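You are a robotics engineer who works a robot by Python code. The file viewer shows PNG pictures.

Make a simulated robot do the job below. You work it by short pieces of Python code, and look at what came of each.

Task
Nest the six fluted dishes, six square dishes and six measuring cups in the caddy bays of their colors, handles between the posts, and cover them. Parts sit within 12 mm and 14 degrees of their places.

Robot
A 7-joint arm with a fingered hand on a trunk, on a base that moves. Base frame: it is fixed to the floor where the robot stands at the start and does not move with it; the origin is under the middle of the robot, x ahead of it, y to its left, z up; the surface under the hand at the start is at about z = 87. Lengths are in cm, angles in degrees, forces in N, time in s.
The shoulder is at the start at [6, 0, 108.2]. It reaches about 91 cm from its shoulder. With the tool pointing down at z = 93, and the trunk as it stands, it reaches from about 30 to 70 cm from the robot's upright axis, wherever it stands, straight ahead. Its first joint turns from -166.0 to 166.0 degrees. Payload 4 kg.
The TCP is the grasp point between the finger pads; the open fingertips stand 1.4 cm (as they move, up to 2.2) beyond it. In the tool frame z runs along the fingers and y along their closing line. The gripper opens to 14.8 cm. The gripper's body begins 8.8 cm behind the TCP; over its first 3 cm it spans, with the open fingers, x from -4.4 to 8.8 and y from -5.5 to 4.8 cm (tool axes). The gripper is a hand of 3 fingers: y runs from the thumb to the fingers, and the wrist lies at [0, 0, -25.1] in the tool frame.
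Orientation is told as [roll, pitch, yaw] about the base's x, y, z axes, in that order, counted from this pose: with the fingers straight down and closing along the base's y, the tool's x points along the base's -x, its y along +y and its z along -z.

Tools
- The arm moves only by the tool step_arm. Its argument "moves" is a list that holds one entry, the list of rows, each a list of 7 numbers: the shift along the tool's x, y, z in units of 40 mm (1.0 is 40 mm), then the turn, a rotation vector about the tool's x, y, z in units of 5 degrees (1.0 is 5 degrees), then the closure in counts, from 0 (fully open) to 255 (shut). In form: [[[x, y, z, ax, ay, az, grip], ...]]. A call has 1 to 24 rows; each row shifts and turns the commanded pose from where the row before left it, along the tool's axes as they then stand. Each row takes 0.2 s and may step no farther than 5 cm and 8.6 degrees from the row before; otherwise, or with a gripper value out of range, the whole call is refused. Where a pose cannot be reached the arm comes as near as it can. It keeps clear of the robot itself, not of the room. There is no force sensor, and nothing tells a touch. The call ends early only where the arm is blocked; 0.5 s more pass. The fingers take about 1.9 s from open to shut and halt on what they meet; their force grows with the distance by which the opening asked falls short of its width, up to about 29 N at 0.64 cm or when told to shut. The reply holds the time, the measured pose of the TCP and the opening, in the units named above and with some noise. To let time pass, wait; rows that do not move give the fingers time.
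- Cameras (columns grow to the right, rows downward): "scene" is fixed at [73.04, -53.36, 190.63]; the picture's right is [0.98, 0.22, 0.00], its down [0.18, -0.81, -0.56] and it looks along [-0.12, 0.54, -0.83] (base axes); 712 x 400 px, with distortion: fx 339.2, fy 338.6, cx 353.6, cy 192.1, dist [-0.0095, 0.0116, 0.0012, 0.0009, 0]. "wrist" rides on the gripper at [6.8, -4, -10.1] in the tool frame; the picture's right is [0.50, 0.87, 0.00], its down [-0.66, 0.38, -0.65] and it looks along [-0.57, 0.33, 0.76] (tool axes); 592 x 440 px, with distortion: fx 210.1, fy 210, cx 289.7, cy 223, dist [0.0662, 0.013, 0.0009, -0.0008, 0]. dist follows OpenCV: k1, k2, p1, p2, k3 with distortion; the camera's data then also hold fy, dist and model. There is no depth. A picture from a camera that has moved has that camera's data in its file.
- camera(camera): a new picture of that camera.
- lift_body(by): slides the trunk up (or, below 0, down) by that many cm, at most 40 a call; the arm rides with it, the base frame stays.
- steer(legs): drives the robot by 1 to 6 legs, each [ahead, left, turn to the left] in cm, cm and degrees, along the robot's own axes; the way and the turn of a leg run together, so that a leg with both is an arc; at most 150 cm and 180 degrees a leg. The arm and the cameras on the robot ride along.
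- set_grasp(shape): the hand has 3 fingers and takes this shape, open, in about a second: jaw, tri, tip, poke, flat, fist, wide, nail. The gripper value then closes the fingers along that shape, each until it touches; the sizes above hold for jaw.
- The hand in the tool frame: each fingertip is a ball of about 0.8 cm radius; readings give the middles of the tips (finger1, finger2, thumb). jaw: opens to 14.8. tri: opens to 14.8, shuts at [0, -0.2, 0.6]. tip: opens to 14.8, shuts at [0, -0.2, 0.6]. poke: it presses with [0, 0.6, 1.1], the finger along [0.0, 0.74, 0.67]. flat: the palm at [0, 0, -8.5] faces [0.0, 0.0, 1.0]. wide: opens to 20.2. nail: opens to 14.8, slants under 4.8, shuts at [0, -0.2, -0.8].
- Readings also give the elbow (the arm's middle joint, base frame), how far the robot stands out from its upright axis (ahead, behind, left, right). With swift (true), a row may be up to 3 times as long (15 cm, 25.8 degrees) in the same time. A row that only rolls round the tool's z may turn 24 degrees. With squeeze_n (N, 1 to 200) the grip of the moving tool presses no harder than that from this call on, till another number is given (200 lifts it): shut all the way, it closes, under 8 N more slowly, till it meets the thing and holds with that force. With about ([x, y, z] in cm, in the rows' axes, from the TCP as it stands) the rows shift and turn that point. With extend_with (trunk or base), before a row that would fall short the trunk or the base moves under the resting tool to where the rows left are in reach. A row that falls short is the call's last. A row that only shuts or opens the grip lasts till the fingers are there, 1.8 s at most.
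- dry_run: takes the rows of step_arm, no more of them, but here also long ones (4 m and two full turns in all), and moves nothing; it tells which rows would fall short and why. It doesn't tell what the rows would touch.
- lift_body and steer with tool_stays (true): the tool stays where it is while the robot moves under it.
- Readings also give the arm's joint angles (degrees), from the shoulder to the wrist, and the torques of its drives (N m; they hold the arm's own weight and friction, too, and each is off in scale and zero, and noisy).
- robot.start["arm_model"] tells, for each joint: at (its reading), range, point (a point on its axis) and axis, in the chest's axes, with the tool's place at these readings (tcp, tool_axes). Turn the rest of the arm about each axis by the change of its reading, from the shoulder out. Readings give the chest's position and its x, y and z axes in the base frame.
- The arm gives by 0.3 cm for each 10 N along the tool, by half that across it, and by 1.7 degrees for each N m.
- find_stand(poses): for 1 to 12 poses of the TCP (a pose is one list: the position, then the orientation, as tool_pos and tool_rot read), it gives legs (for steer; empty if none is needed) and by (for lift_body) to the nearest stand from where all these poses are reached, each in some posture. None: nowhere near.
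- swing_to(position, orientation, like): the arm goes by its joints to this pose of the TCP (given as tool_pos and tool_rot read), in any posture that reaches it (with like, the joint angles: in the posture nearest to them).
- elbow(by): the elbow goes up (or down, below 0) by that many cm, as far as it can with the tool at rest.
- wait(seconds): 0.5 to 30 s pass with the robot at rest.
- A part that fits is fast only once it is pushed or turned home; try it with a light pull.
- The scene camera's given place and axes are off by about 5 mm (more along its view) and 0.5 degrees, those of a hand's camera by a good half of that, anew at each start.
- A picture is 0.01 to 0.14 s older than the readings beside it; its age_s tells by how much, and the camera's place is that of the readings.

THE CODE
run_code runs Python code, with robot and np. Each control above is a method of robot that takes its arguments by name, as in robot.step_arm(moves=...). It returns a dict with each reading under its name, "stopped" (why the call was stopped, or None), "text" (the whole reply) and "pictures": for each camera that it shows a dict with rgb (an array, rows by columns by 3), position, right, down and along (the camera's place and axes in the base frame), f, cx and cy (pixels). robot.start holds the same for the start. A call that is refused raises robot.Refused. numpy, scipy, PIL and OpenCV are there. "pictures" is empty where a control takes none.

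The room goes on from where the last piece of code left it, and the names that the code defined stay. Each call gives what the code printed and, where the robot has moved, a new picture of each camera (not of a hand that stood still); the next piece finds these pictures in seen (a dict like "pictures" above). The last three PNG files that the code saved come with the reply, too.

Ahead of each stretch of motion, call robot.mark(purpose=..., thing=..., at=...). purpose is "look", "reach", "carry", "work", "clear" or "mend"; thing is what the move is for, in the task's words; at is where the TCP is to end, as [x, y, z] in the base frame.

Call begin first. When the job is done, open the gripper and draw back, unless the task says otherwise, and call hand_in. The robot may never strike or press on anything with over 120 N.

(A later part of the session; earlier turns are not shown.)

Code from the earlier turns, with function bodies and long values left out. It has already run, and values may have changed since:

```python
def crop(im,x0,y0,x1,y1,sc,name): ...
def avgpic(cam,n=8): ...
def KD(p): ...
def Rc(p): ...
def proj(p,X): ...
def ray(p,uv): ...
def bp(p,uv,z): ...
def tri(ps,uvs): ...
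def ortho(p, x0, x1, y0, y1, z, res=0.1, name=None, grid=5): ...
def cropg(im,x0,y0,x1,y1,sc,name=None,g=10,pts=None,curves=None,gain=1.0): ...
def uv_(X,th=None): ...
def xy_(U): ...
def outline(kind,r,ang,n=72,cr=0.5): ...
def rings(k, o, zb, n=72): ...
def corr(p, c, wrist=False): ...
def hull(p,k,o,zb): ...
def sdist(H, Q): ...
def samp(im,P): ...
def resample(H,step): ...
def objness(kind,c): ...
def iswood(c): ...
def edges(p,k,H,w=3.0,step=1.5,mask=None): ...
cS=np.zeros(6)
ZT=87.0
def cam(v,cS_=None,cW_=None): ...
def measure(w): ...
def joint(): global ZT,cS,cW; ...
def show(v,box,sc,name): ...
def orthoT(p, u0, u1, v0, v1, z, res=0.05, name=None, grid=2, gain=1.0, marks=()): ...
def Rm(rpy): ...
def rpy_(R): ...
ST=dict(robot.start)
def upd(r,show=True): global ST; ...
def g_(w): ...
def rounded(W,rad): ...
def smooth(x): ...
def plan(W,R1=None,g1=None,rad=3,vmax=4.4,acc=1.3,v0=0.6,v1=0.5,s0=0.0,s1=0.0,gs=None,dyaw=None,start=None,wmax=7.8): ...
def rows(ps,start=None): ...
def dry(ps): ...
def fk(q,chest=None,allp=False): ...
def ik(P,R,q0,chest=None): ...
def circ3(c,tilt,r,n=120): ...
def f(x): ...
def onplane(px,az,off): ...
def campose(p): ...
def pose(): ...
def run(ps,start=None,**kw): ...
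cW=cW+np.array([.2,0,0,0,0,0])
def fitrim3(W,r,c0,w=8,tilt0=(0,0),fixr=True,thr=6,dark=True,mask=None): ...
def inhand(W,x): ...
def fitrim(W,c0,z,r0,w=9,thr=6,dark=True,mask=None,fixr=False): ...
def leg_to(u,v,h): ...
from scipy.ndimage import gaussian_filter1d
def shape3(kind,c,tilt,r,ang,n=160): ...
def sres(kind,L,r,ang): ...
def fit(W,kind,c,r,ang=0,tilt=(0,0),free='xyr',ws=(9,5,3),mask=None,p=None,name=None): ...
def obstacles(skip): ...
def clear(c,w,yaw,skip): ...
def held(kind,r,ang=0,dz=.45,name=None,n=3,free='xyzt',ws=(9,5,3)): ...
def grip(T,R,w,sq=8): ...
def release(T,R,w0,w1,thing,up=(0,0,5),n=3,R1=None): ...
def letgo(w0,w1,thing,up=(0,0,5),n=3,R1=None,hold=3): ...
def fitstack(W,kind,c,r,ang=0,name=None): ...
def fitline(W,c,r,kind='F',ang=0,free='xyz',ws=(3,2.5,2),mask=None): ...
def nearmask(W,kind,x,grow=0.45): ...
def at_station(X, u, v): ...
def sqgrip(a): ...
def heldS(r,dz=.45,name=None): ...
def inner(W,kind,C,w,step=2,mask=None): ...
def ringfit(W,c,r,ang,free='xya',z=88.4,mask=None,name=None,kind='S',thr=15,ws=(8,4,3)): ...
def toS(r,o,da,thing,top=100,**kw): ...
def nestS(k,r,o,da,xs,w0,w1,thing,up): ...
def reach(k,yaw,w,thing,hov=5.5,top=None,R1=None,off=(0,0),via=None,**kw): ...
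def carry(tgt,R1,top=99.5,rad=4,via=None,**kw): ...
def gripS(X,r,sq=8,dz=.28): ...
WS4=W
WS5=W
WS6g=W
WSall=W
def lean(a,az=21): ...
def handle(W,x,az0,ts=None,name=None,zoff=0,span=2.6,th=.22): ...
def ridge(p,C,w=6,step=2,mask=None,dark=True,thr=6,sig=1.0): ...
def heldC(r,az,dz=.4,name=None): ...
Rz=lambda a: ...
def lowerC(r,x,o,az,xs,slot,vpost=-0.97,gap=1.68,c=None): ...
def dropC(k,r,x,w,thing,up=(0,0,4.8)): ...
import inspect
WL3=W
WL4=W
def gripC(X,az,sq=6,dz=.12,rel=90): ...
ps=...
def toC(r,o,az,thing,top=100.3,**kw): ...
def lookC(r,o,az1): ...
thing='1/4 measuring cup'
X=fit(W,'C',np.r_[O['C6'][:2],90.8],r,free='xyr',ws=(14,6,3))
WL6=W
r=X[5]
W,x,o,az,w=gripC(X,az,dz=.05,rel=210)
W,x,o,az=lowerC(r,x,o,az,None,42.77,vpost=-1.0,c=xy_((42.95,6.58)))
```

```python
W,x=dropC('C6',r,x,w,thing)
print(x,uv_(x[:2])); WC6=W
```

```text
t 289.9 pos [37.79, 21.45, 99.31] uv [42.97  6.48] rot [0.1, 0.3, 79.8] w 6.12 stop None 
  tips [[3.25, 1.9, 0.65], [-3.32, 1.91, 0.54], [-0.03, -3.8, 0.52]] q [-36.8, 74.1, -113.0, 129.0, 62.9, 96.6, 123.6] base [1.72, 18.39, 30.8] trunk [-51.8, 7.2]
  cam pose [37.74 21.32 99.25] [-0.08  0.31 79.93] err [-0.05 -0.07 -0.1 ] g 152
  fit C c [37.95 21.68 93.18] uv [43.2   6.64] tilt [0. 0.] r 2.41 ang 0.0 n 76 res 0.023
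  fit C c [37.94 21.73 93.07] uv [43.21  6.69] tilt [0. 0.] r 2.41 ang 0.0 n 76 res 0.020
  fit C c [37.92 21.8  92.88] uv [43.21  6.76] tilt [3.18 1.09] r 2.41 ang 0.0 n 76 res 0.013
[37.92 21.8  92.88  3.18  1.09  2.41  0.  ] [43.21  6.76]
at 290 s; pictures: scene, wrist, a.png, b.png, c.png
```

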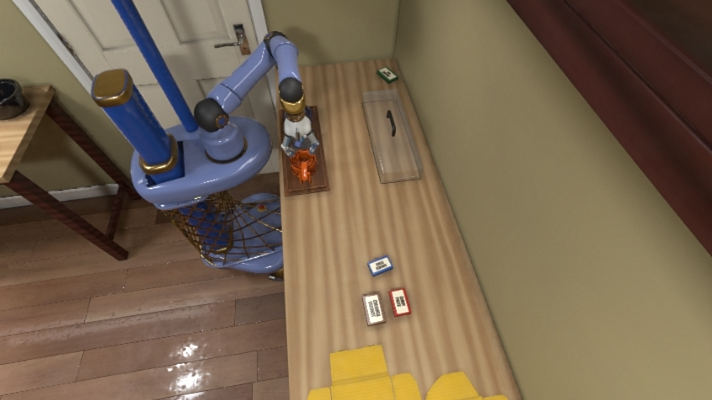

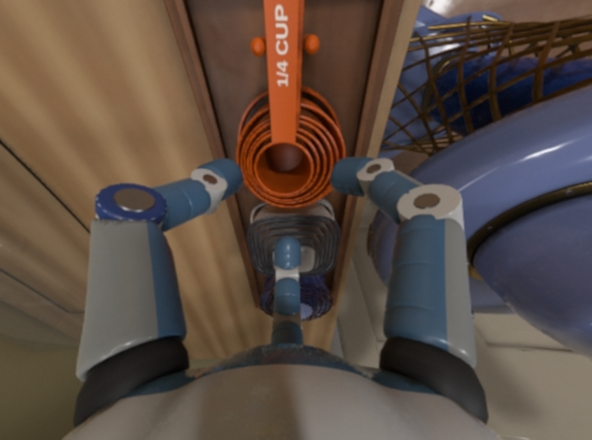

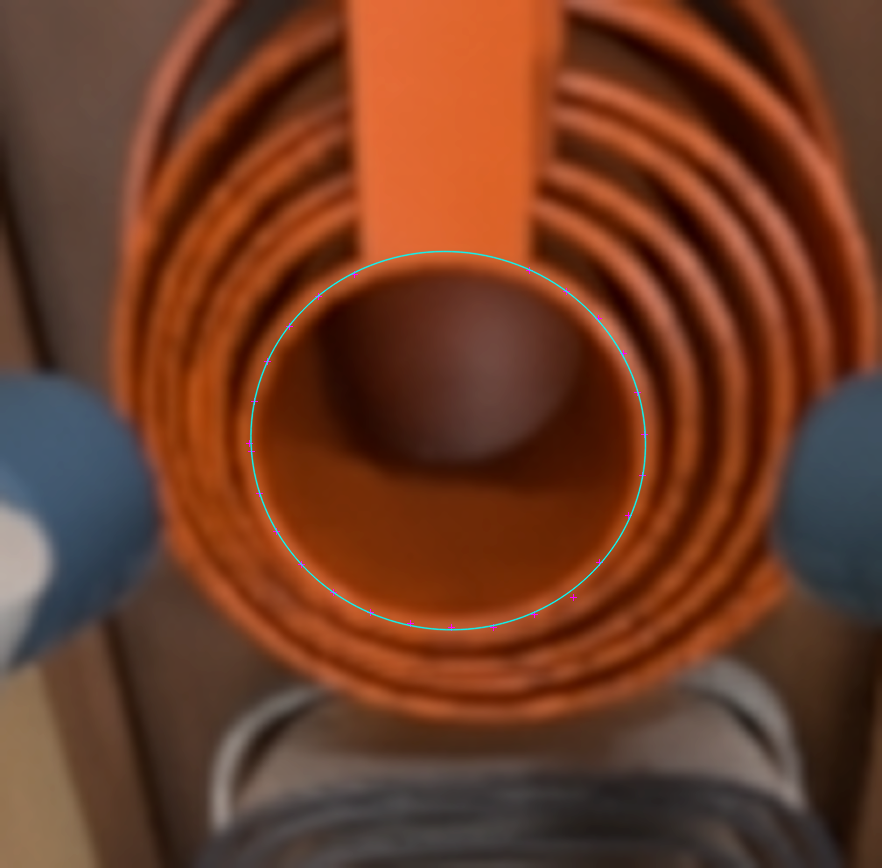

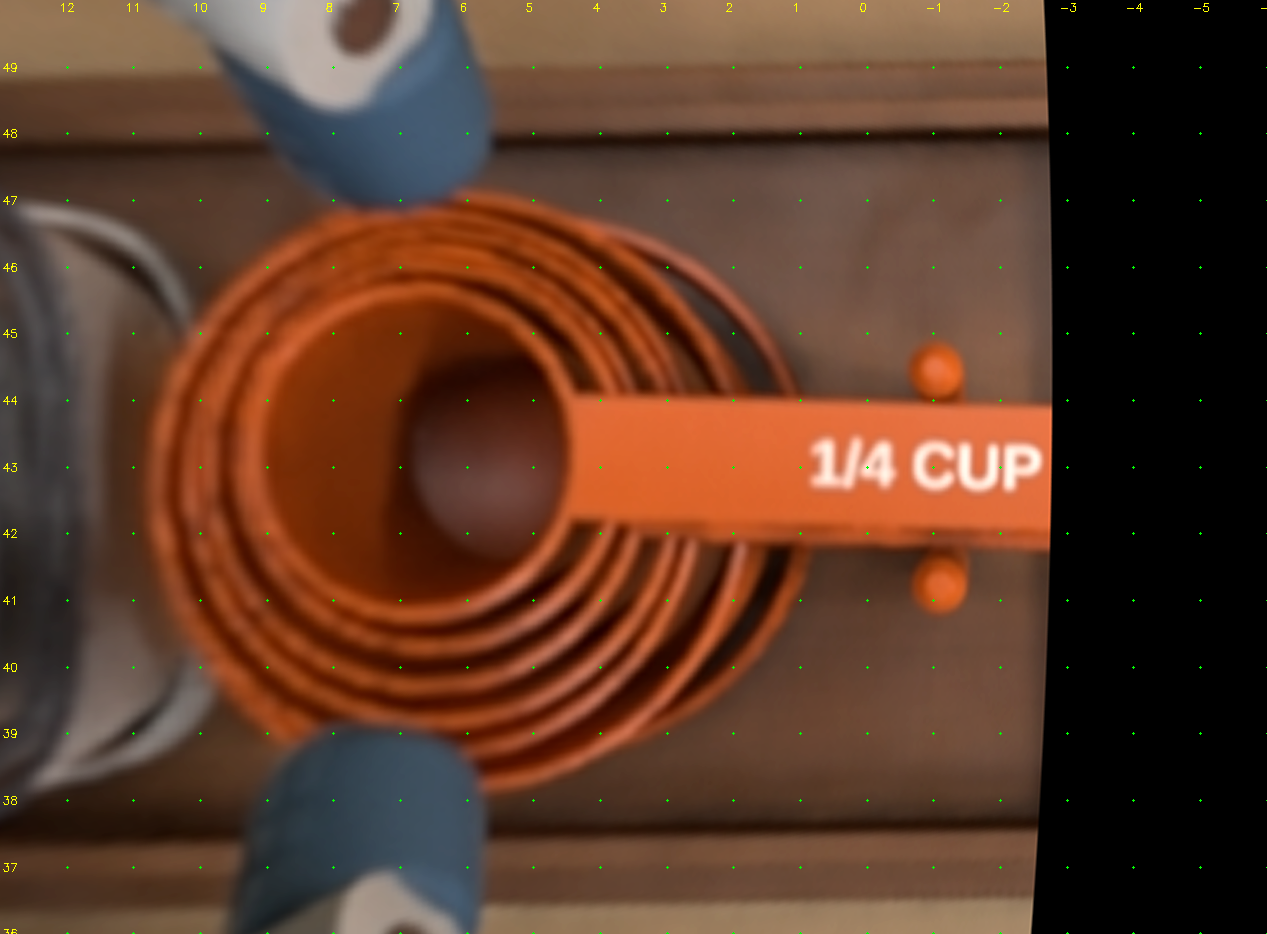

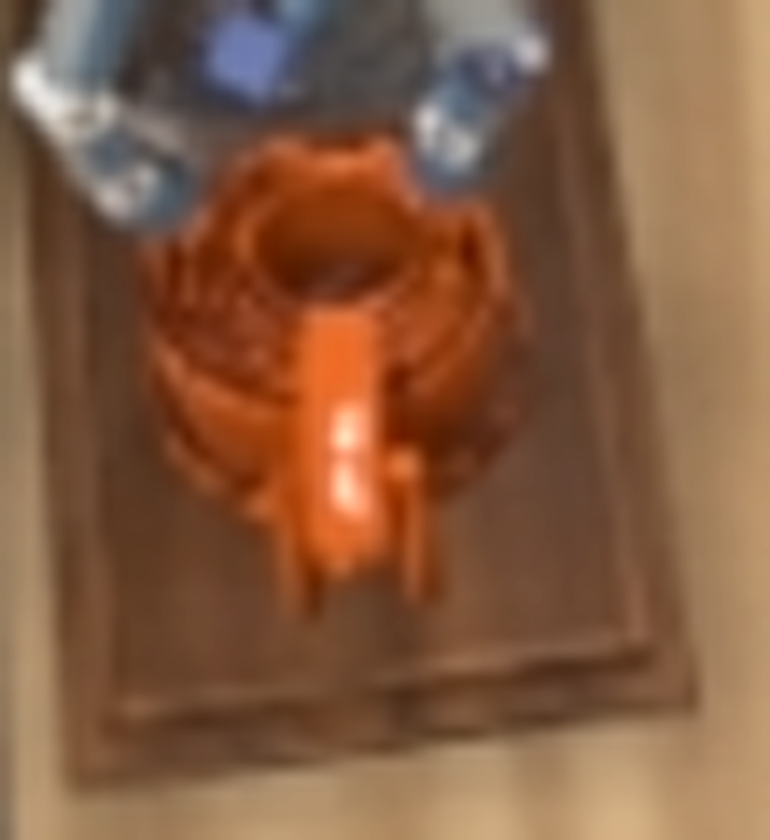

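```python
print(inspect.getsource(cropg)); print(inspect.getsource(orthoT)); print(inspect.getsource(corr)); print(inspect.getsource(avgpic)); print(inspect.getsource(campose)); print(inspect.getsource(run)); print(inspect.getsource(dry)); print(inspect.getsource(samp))
SL=avgpic('scene',16)
cropg(SL['rgb'],350,80,435,195,9,'a.png',g=10,gain=1.2)
cropg(WL3['rgb'],330,0,592,230,4,'b.png',g=20,gain=1.5)
cropg(WL4['rgb'],160,195,380,375,5,'c.png',g=20,gain=2.0)
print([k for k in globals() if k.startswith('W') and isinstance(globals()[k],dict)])
```

```text
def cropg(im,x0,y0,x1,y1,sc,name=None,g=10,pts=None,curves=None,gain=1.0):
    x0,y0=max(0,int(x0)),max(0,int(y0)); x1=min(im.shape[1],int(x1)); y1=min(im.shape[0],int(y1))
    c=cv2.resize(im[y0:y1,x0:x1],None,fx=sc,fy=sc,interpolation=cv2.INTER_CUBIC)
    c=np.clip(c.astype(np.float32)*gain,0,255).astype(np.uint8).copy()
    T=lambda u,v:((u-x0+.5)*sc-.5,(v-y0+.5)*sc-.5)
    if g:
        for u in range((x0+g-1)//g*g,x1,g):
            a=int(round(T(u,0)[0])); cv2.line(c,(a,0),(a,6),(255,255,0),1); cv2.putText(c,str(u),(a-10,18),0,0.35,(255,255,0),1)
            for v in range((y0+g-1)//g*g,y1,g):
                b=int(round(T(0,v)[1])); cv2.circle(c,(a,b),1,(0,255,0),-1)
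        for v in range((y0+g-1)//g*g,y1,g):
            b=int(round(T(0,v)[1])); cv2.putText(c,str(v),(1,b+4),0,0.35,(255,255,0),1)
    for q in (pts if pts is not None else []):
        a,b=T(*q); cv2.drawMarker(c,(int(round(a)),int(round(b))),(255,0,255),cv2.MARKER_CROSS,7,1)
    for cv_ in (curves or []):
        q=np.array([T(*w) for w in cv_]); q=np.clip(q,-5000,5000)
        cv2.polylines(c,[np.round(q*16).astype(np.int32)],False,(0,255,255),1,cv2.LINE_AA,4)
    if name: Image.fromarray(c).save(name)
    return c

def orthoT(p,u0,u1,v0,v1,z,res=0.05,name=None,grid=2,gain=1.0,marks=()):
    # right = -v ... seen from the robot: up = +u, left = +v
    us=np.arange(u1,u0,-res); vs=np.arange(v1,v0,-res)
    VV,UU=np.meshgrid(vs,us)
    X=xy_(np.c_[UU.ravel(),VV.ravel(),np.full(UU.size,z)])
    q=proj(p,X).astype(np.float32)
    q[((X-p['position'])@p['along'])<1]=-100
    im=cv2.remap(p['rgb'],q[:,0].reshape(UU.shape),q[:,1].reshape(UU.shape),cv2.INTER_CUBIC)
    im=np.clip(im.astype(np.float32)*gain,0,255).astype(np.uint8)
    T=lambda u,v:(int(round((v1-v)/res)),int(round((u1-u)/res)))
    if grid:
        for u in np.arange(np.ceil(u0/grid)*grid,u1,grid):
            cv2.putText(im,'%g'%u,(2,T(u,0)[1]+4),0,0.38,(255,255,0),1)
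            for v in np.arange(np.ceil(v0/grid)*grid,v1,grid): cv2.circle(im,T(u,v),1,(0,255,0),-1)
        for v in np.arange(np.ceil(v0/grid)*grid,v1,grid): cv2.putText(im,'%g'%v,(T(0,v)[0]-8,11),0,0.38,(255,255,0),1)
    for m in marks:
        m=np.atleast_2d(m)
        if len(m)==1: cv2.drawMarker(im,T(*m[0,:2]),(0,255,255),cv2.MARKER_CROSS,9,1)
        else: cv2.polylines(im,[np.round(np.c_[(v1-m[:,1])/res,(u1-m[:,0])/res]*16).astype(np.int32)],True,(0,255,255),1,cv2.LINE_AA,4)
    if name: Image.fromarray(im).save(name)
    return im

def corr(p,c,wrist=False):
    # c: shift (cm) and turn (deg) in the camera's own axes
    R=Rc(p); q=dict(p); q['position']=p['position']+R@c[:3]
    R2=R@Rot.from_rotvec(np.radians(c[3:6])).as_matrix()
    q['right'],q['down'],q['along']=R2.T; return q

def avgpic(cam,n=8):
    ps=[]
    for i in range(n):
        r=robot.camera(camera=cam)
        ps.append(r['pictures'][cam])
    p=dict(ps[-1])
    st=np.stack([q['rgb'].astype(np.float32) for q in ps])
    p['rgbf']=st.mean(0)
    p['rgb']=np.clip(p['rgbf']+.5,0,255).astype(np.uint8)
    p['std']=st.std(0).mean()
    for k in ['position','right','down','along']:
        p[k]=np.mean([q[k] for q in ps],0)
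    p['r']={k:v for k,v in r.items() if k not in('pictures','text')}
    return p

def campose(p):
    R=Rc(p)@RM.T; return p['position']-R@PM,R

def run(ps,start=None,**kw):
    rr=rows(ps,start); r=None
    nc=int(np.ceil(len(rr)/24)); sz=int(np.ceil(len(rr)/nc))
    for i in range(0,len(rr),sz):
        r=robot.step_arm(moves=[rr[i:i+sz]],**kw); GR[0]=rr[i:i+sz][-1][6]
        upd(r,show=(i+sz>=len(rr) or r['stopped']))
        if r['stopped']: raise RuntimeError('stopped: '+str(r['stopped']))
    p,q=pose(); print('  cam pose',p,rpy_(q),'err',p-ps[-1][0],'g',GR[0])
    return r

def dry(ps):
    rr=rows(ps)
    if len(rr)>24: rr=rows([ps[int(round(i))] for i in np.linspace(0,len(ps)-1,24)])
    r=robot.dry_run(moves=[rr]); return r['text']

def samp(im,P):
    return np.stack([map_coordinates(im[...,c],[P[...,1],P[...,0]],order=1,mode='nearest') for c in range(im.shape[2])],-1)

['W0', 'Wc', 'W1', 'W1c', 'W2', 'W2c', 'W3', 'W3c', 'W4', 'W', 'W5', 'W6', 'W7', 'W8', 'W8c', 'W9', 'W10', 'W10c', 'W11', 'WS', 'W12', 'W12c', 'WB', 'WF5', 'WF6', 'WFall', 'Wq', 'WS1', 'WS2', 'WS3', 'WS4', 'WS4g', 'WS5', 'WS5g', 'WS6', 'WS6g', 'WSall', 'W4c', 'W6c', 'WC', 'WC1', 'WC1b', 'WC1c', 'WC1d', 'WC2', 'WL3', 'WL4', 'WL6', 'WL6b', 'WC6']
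at 290 s; pictures: a.png, b.png, c.png
```

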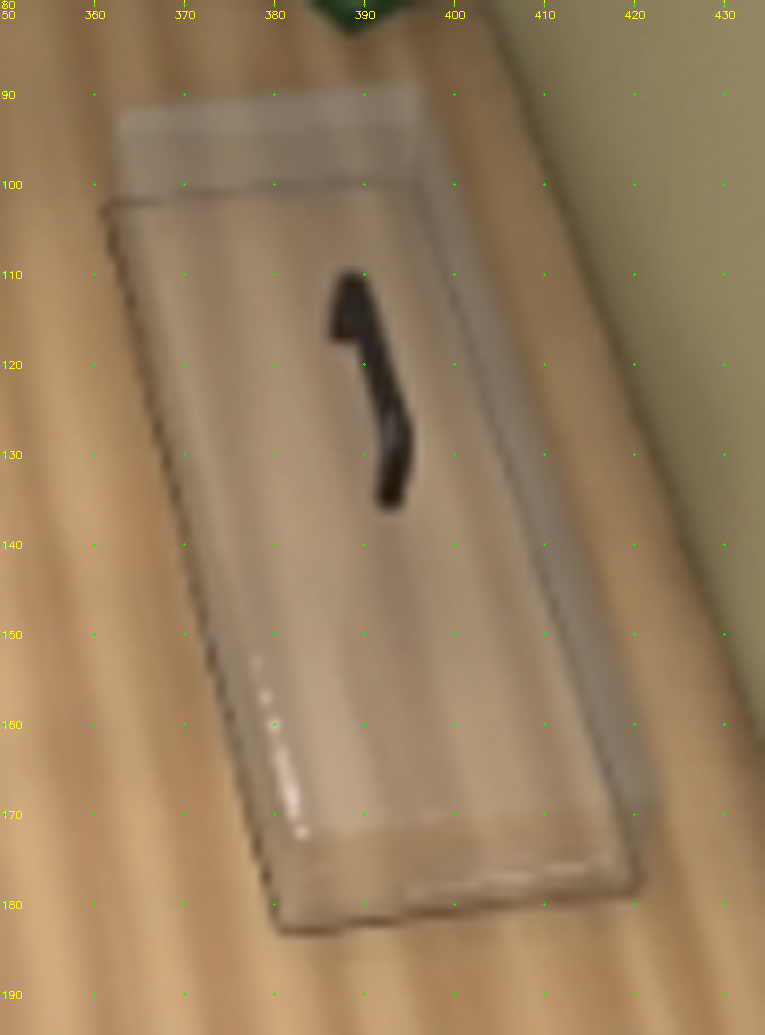

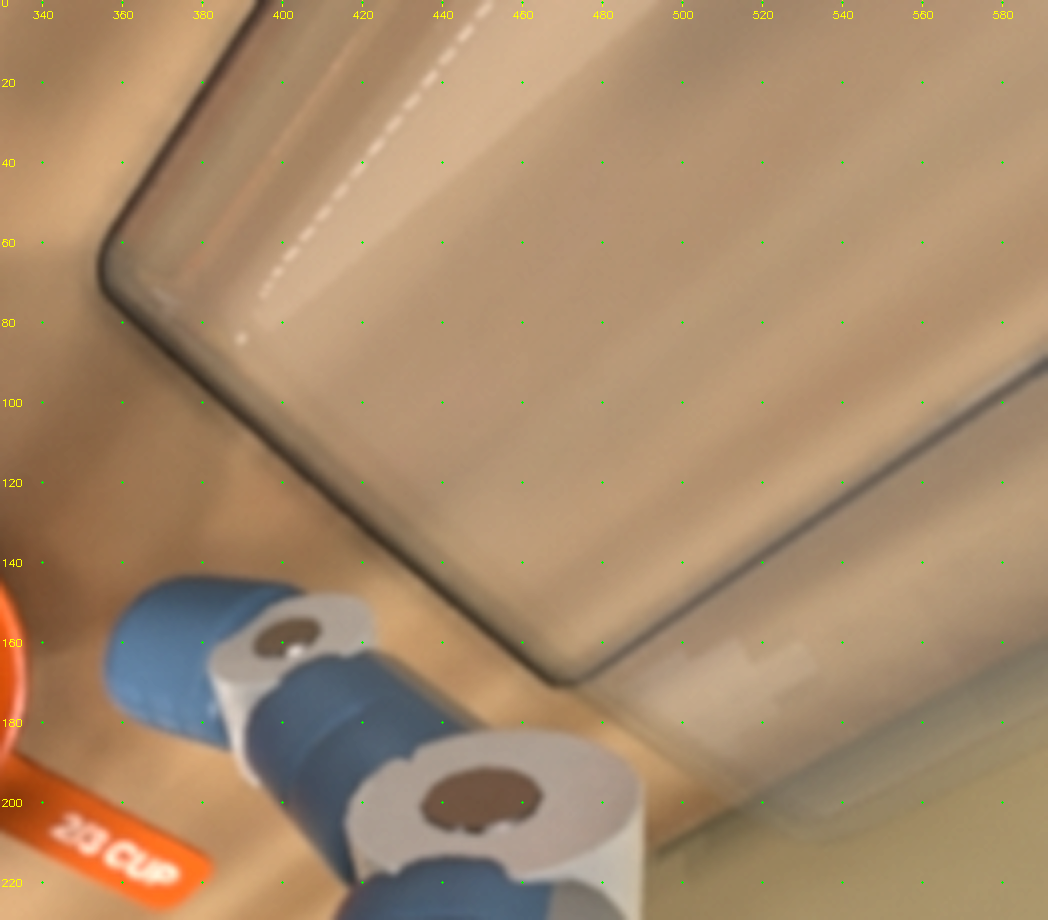

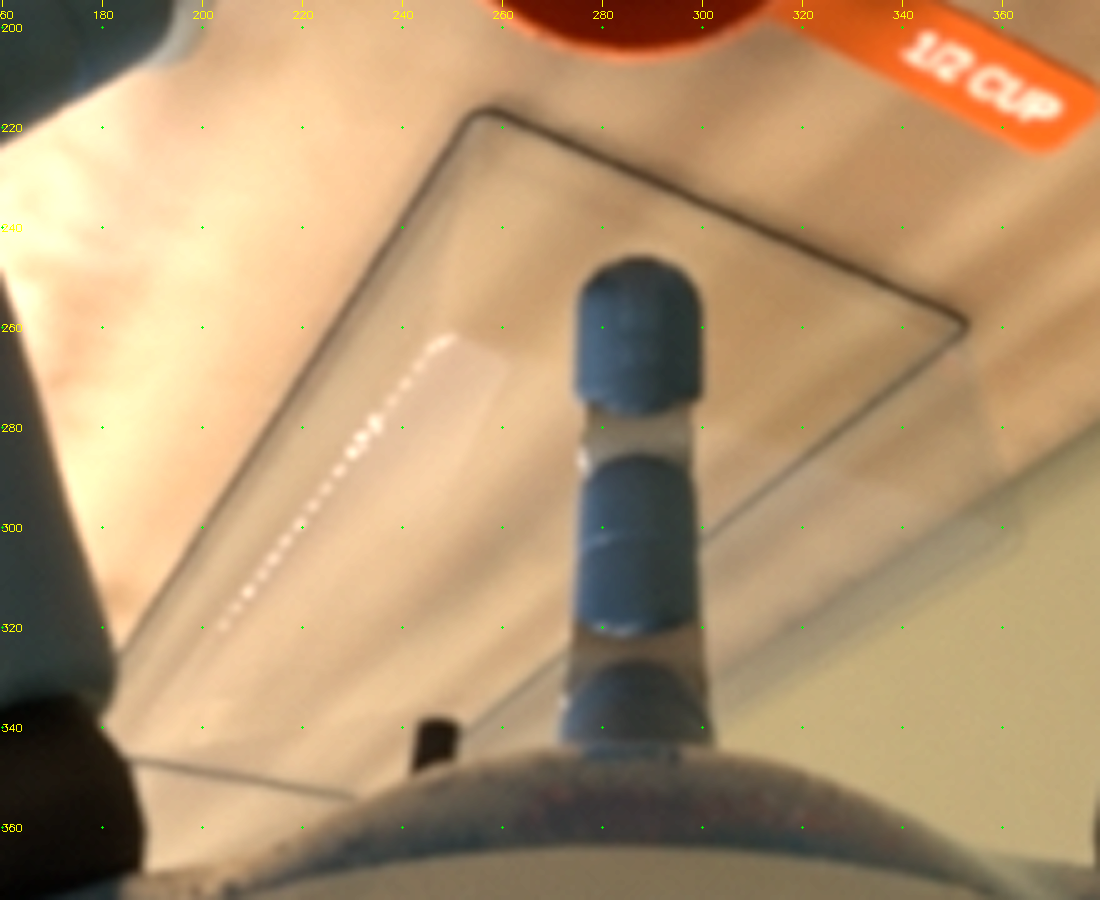

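```python
a=orthoT(corr(WL3,cW),67,89,-9,15,ZT,0.025,'a.png',grid=1,gain=1.4)
b=orthoT(corr(WL4,cW),67,89,20,44,ZT,0.025,'b.png',grid=1,gain=1.9)
c=orthoT(corr(SL,cS),30,90,-12,48,ZT,0.05,'c.png',grid=2,gain=1.2)
def darkline(p,axis,c0,rng,z,span=1.0,n=25,sign=-1,edge=False):
    # line at constant u (axis 0) or v (axis 1)
    im=p.get('rgbf',p['rgb']).astype(np.float32); out=[]; s=np.arange(-span,span,.02)
    for t in np.linspace(*rng,n):
        acc=0; ok=True
        for dt in(-.2,0,.2):
            U=np.c_[c0+s,np.full(len(s),t+dt)] if axis==0 else np.c_[np.full(len(s),t+dt),c0+s]
            Q=proj(p,xy_(np.c_[U,np.full(len(s),z)]))
            if Q.min()<1 or Q[:,0].max()>im.shape[1]-2 or Q[:,1].max()>im.shape[0]-2: ok=False;break
            acc=acc+samp(im,Q).sum(1)
        if not ok: continue
        f=gaussian_filter1d(acc,3,order=1,mode='nearest') if edge else gaussian_filter1d(acc,3,mode='nearest')-gaussian_filter1d(acc,20,mode='nearest')
        j=np.argmax(sign*f); out.append((t,c0+s[j]))
    out=np.array(out)
    if len(out)<3: return None
    m=np.ones(len(out),bool)
    for it in range(4):
        k=np.polyfit(out[m,0],out[m,1],1); e=out[:,1]-np.polyval(k,out[:,0]); m=np.abs(e)<max(2*np.std(e[m]),.03)
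    print('   %s=%.2f at %.1f  slope %.2f deg  n %d res %.3f'%('uv'[axis],np.polyval(k,np.mean(rng)),np.mean(rng),np.degrees(np.arctan(k[0])),m.sum(),np.std(e[m])))
    return k
for nm,p,L in [('WL3',corr(WL3,cW),[(0,70.3,(-3,2)),(0,85.8,(-3,7)),(1,-5.2,(72,84))]),('WL4',corr(WL4,cW),[(0,70.3,(12,38)),(0,85.8,(27,38)),(1,39.7,(72,84))]),('S',corr(SL,cS),[(0,70.4,(-3,38)),(0,86,(-3,38)),(1,-5.2,(72,84)),(1,39.7,(72,84))])]:
    print(nm)
    for ax,c0,rg in L: darkline(p,ax,c0,rg,ZT)
```

```text
WL3
   u=70.42 at -0.5  slope 0.00 deg  n 5 res 0.000
   u=86.19 at 2.0  slope 0.05 deg  n 13 res 0.010
   v=-4.86 at 78.0  slope 0.07 deg  n 25 res 0.009
WL4
   u=70.23 at 25.0  slope 0.12 deg  n 25 res 0.010
   u=85.93 at 32.5  slope 0.20 deg  n 25 res 0.011
   v=39.64 at 78.0  slope -0.03 deg  n 25 res 0.011
S
   u=70.54 at 17.5  slope 0.01 deg  n 24 res 0.083
   u=86.12 at 17.5  slope 0.02 deg  n 20 res 0.042
   v=-5.14 at 78.0  slope 0.87 deg  n 25 res 0.111
   v=39.58 at 78.0  slope -1.19 deg  n 25 res 0.190
at 290 s; pictures: a.png, b.png, c.png
```

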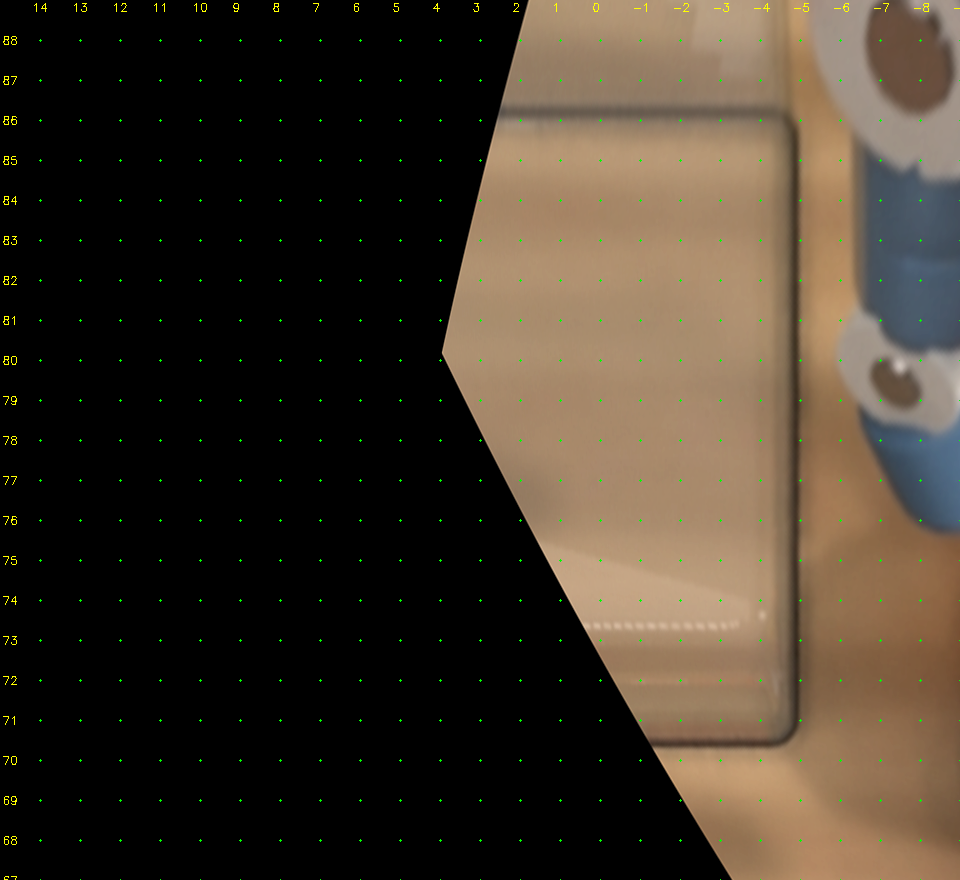

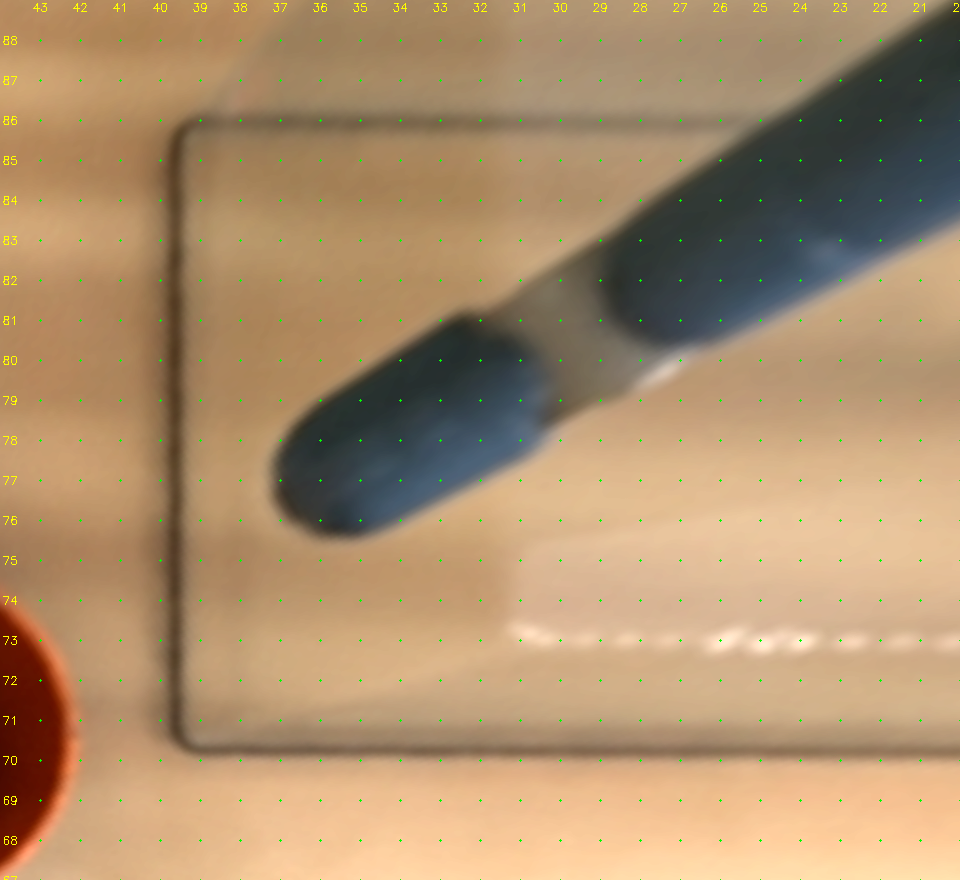

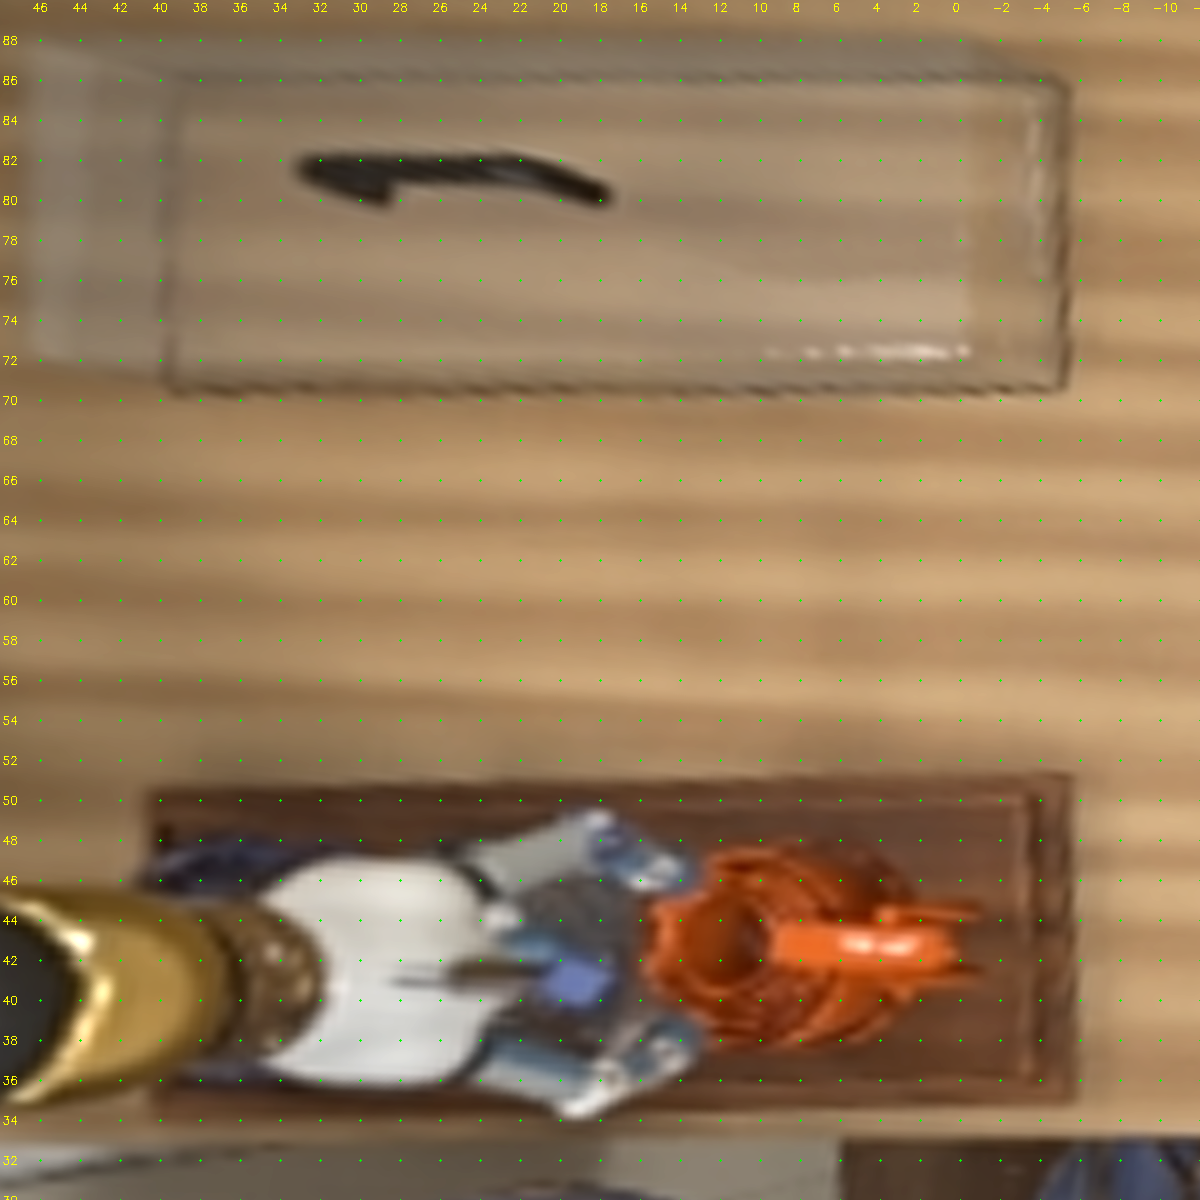

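```python
a=orthoT(corr(WL6,cW),31,54,-8,28,88.4,0.03,'a.png',grid=1,gain=1.9)
b=orthoT(corr(WC6,cW),31,54,-5,42,88.4,0.036,'b.png',grid=1,gain=1.7)
c=orthoT(corr(WS6g,cW) if False else corr(WSall,cW),31,54,0,42,88.4,0.033,'c.png',grid=1,gain=1.7)
for k in ['WSall','WFall','WF6','WC2','WC1d','WL6','WC6']:
    p=globals()[k]; print(k,uv_(p['position']),p['r']['robot x, y, heading'],p['r']['time_s'])
```

```text
Traceback (most recent call last):
  File "code116", line 5, in <module>
    p=globals()[k]; print(k,uv_(p['position']),p['r']['robot x, y, heading'],p['r']['time_s'])
                                               ~~~~~~^^^^^^^^^^^^^^^^^^^^^^^
KeyError: 'robot x, y, heading'
at 290 s; pictures: a.png, b.png, c.png
```

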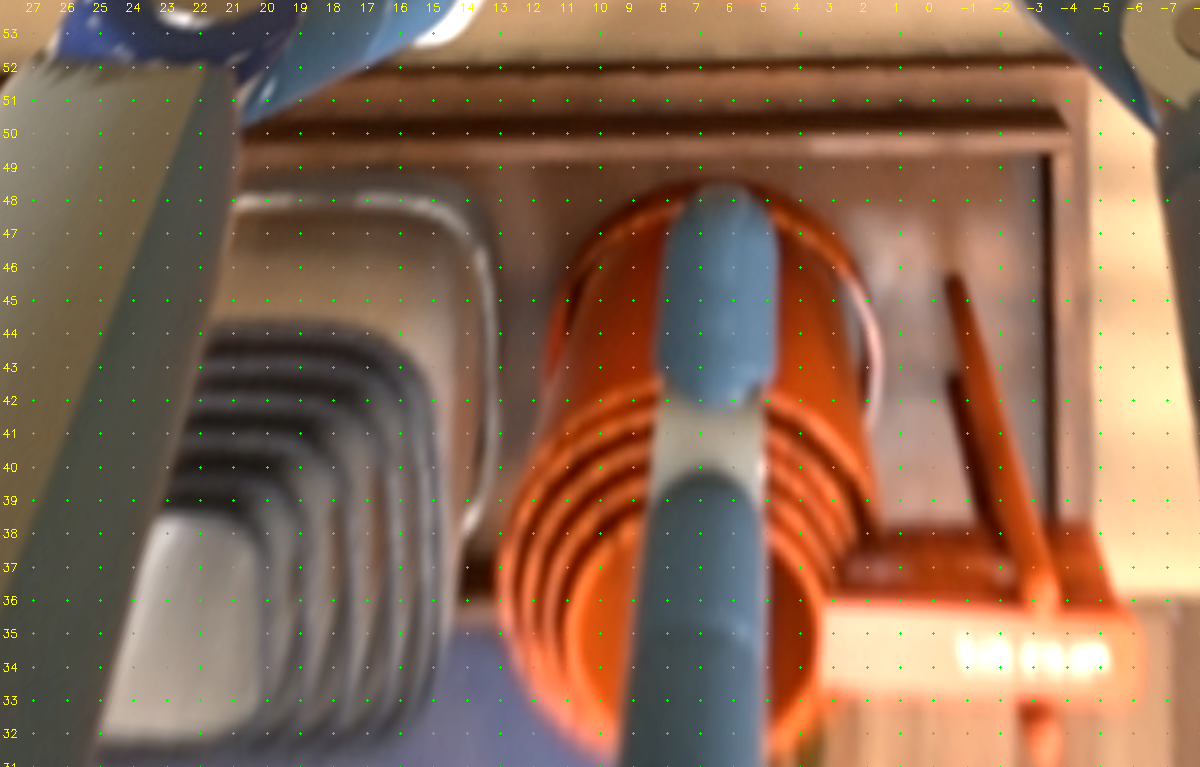

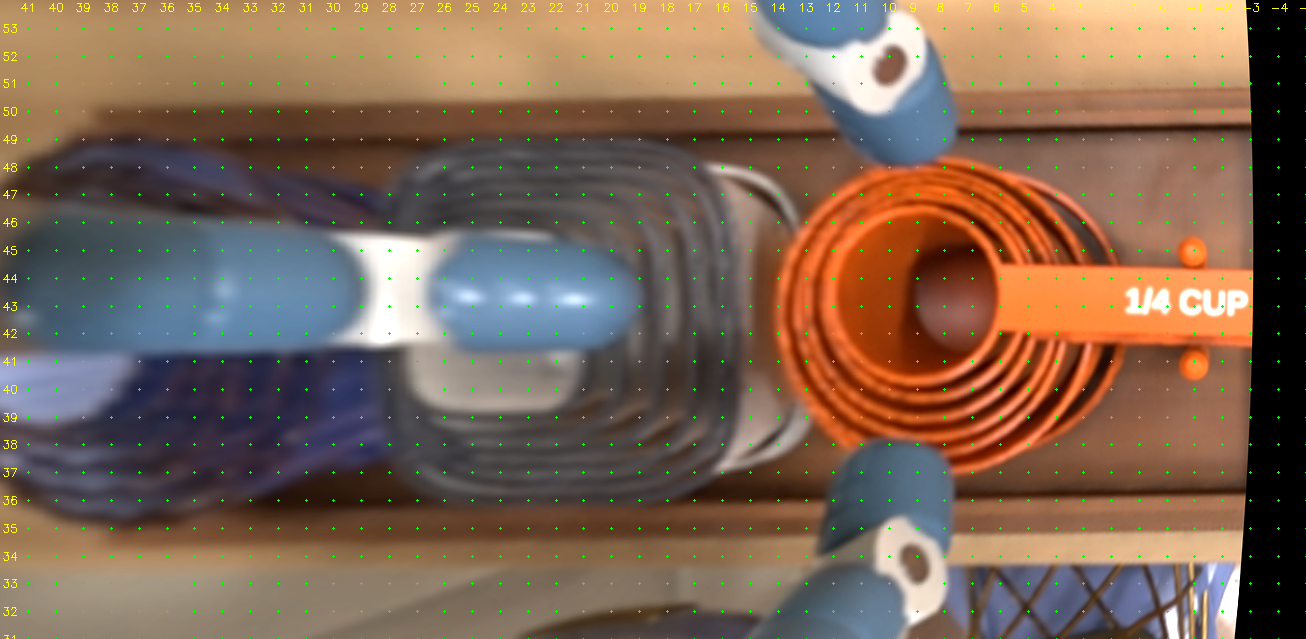

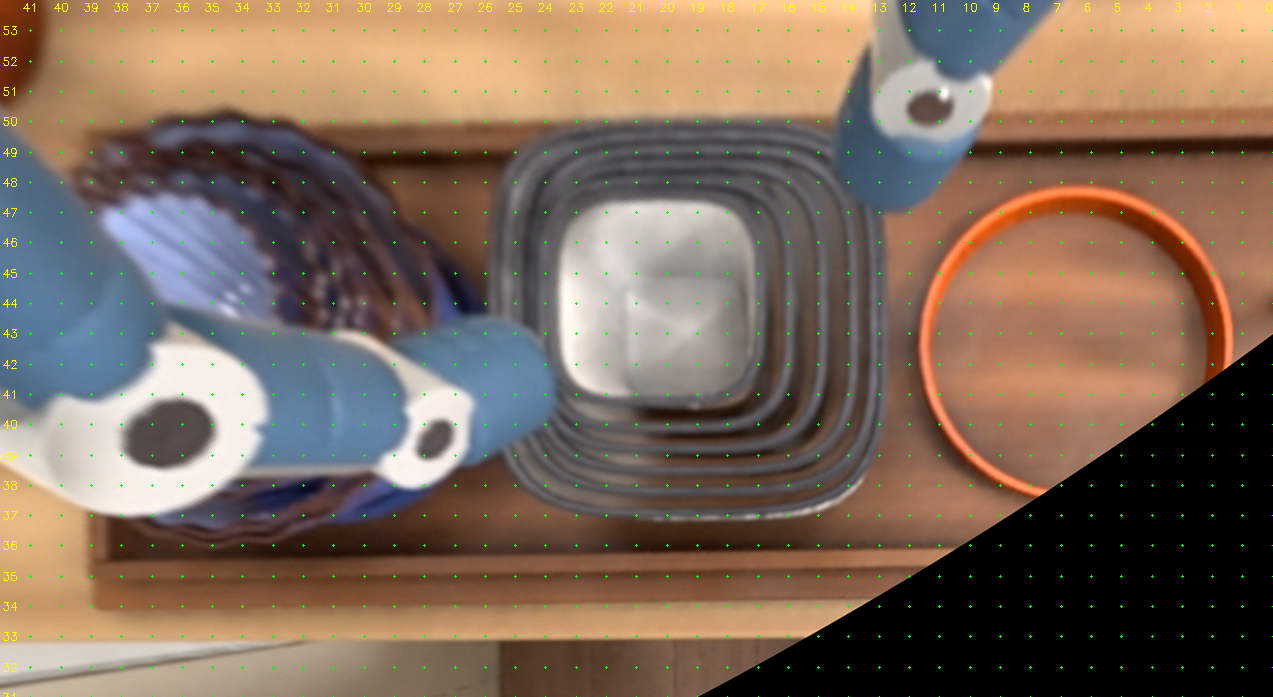

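```python
print(ST['chest position'],[j['range'] for j in robot.start['arm_model']['joints']] if isinstance(robot.start['arm_model'],dict) and 'joints' in robot.start['arm_model'] else robot.start['arm_model'])
ims=[]
for k in ['WS4','WS5','WS6','WS4g','WS5g','WS6g','W4c','W6c','WS3','WS2','WF5','WF6']:
    p=corr(globals()[k],cW); Q=proj(p,xy_(np.array([[78.2,12,96],[78.2,17.4,96],[78.2,23,96]]))); d=(xy_(np.array([78.2,17.4,96]))-p['position'])
    print(k,uv_(p['position']),Q.round(0).tolist(),round(d@p['along'],1))
```

```text
[1.53, 18.13, 108.27] {'at': [-67.35, -24.25, -53.01, 103.36, -19.15, 91.69, -73.69], 'range': [[-164.0, 164.0], [-84.0, 118.0], [-147.0, 147.0], [2.0, 147.0], [-164.0, 164.0], [-115.0, 115.0], [-172.0, 172.0]], 'point': [[6.0, 0.0, -16.17], [6.0, 0.0, 0.02], [4.4, -3.83, 9.23], [4.14, -12.04, 31.61], [14.31, -10.31, 35.37], [35.4, -4.13, 36.02], [35.4, -4.13, 29.02]], 'axis': [[0.0, 0.0, -1.0], [-0.9229, 0.3851, 0.0], [-0.1581, -0.379, 0.9118], [-0.2748, 0.9038, 0.328], [0.9593, 0.2809, 0.0296], [-0.281, 0.9597, 0.0002], [0.0, 0.0002, -1.0]], 'slides': [False, False, False, False, False, False, False], 'tcp': [35.4, -4.12, 10.95], 'tool_axes': [[-1.0, -0.0002, 0.0], [-0.0002, 1.0, 0.0002], [0.0, 0.0002, -1.0]]}
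WS4 [ 43.25 -14.45 106.21] [[433.0, 376.0], [470.0, 380.0], [510.0, 386.0]] 33.4
WS5 [ 51.13  25.27 106.13] [[105.0, 330.0], [164.0, 332.0], [218.0, 335.0]] 23.9
WS6 [ 56.71  -9.81 106.74] [[249.0, 345.0], [274.0, 357.0], [296.0, 368.0]] 30.8
WS4g [ 43.2  -14.18 100.52] [[464.0, 438.0], [510.0, 445.0], [561.0, 454.0]] 28.9
WS5g [ 51.33  25.42 100.79] [[39.0, 409.0], [123.0, 404.0], [195.0, 402.0]] 19.5
WS6g [ 57.06  -9.28 100.47] [[235.0, 415.0], [268.0, 423.0], [295.0, 429.0]] 25.5
W4c [ 43.1  -14.25 106.44] [[430.0, 373.0], [467.0, 378.0], [506.0, 383.0]] 33.7
W6c [ 56.46  -9.78 106.97] [[248.0, 343.0], [273.0, 355.0], [295.0, 366.0]] 31.0
WS3 [ 39.16 -42.27 106.04] [[5866.0, 433.0], [11727.0, 336.0], [26535.0, -172.0]] 14.1
WS2 [ 68.08 -31.03 106.6 ] [[522.0, 364.0], [544.0, 375.0], [566.0, 385.0]] 31.7
WF5 [ 67.87 -42.37 105.96] [[650.0, 394.0], [678.0, 406.0], [707.0, 417.0]] 32.3
WF6 [ 58.36  28.68 106.09] [[-35598.0, -14125.0], [-1809.0, -386.0], [-287.0, 138.0]] 7.3
at 290 s; pictures: none, as the robot has not moved
```

```python
cropg(WS5['rgb'],60,260,280,380,5,'a.png',g=20,gain=1.5)
cropg(WS4['rgb'],400,330,560,430,6,'b.png',g=20,gain=1.5)
c0=np.array(ST['chest position']); A=np.array(ST['chest axes']).T; q0=ST['joint angles']
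for up in (0,7):
  for ln in (0,3,5,8):
    R=lean(ln)@Rm([0,0,111]); s=''
    for nm,u,z in [('hov',78.2,101),('grip',78.2,97.2),('lift',76,101),('mid',60,106),('over',42.5,106),('set',42.5,97.8)]:
        q,e=ik(xy_(np.array([u,17.4,z])),R,q0,chest=(c0+[0,0,up],A)); s+=' %s j4 %.0f j6 %.0f j7 %.0f e%.1f |'%(nm,q[3],q[5],q[6],e)
    print(up,ln,s)
```

```text
0 0  hov j4 15 j6 105 j7 172 e0.3 | grip j4 27 j6 101 j7 166 e0.0 | lift j4 39 j6 104 j7 159 e0.0 | mid j4 91 j6 106 j7 131 e0.0 | over j4 126 j6 104 j7 111 e0.0 | set j4 135 j6 97 j7 110 e0.0 |
0 3  hov j4 32 j6 101 j7 164 e0.0 | grip j4 40 j6 98 j7 160 e0.0 | lift j4 47 j6 101 j7 155 e0.0 | mid j4 94 j6 103 j7 130 e0.0 | over j4 128 j6 103 j7 110 e0.0 | set j4 137 j6 96 j7 108 e0.0 |
0 5  hov j4 39 j6 99 j7 160 e0.0 | grip j4 45 j6 96 j7 157 e0.0 | lift j4 52 j6 99 j7 153 e0.0 | mid j4 96 j6 102 j7 129 e0.0 | over j4 129 j6 103 j7 110 e0.0 | set j4 139 j6 96 j7 108 e0.0 |
0 8  hov j4 48 j6 96 j7 156 e0.0 | grip j4 53 j6 93 j7 153 e0.0 | lift j4 58 j6 96 j7 150 e0.0 | mid j4 99 j6 100 j7 128 e0.0 | over j4 132 j6 102 j7 109 e0.0 | set j4 141 j6 95 j7 106 e0.0 |
7 0  hov j4 34 j6 98 j7 163 e0.0 | grip j4 38 j6 95 j7 160 e0.0 | lift j4 49 j6 98 j7 155 e0.0 | mid j4 98 j6 99 j7 129 e0.0 | over j4 134 j6 98 j7 110 e0.0 | set j4 140 j6 91 j7 108 e0.0 |
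7 3  hov j4 44 j6 95 j7 158 e0.0 | grip j4 47 j6 92 j7 156 e0.0 | lift j4 56 j6 95 j7 152 e0.0 | mid j4 101 j6 97 j7 128 e0.0 | over j4 136 j6 97 j7 109 e0.0 | set j4 142 j6 90 j7 107 e0.0 |
7 5  hov j4 49 j6 93 j7 155 e0.0 | grip j4 52 j6 90 j7 154 e0.0 | lift j4 60 j6 93 j7 150 e0.0 | mid j4 103 j6 96 j7 127 e0.0 | over j4 137 j6 97 j7 108 e0.0 | set j4 144 j6 90 j7 106 e0.0 |
7 8  hov j4 56 j6 90 j7 152 e0.0 | grip j4 58 j6 87 j7 150 e0.0 | lift j4 65 j6 90 j7 147 e0.0 | mid j4 106 j6 94 j7 125 e0.0 | over j4 140 j6 96 j7 107 e0.0 | set j4 146 j6 90 j7 104 e0.0 |
at 290 s; pictures: a.png, b.png
```

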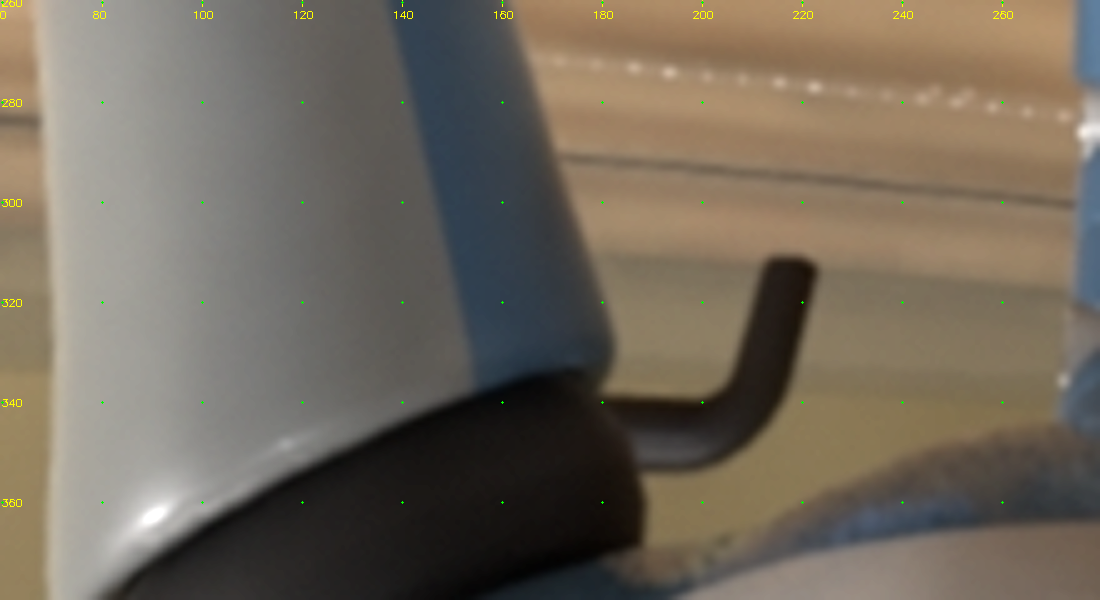

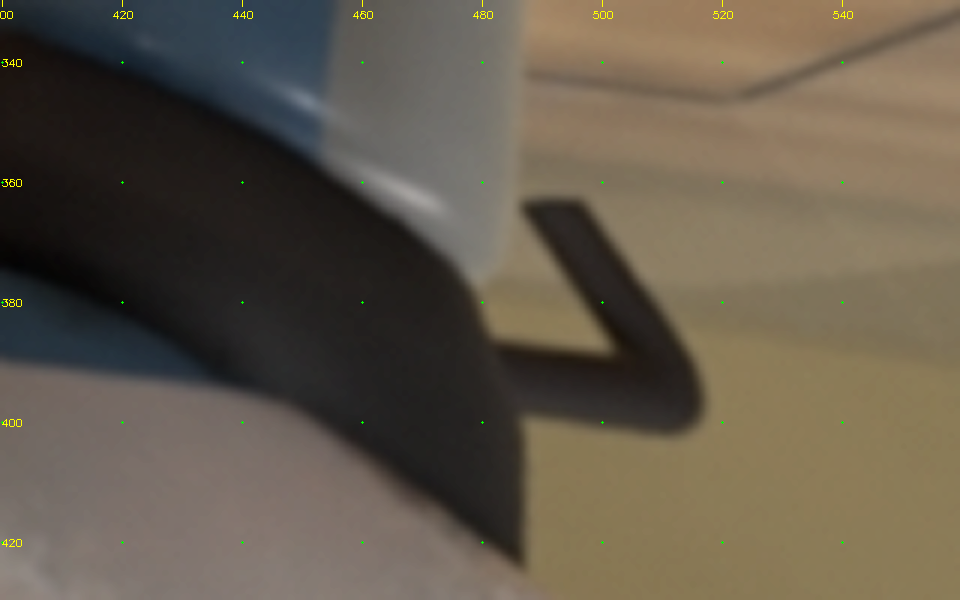

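```python
def on_u(p,px,u):
    a=uv_(bp(p,px,80.)); a=np.r_[a[:2],80.]; c=np.r_[uv_(p['position'])[:2],p['position'][2]]
    return c+(a-c)*(u-c[0])/(a[0]-c[0])
for k,L in [('WS5',[(188,339),(188,353.3),(217.5,312)]),('WS4',[(490,387),(490,399.5),(492,364)]),('WL4',[(247,339.5)])]:
    p=corr(globals()[k],cW)
    for px in L: print(k,px,on_u(p,px,78.2))
p=corr(SL,cS)
for px in [(391.0,120),(392.7,135.3),(387.7,116.3)]: print('S',on_u(p,px,78.3))
RL=lean(5)@Rm([0,0,111]); print(rpy_(RL))
U=lambda u,v,z:xy_(np.array([u,v,z],float))
ps=plan([U(48,8,101),U(76,17,101.5),U(78.3,17.4,100.6)],RL,g_(6),rad=4,s1=1,gs=(0,6))
ps2=[ps[i] for i in range(1,len(ps),2)]+[(U(*a),RL,0) for a in [(78.3,17.4,100.6),(78.3,17.4,97.2),(78.3,17.4,100),(70,17.4,104),(60,17.4,106),(50,17.4,106),(42.5,17.4,106),(42.5,17.4,102),(42.5,17.4,97.8)]]
print(len(ps),dry(ps2))
```

```text
Traceback (most recent call last):
  File "code119", line 6, in <module>
    for px in L: print(k,px,on_u(p,px,78.2))
                            ~~~~^^^^^^^^^^^
  File "code119", line 2, in on_u
    a=uv_(bp(p,px,80.)); a=np.r_[a[:2],80.]; c=np.r_[uv_(p['position'])[:2],p['position'][2]]
                           ~~~~~^^^^^^^^^^^
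ValueError: all the input arrays must have same number of dimensions, but the array at index 0 has 2 dimension(s) and the array at index 1 has 1 dimension(s)
at 290 s; pictures: none, as the robot has not moved
```

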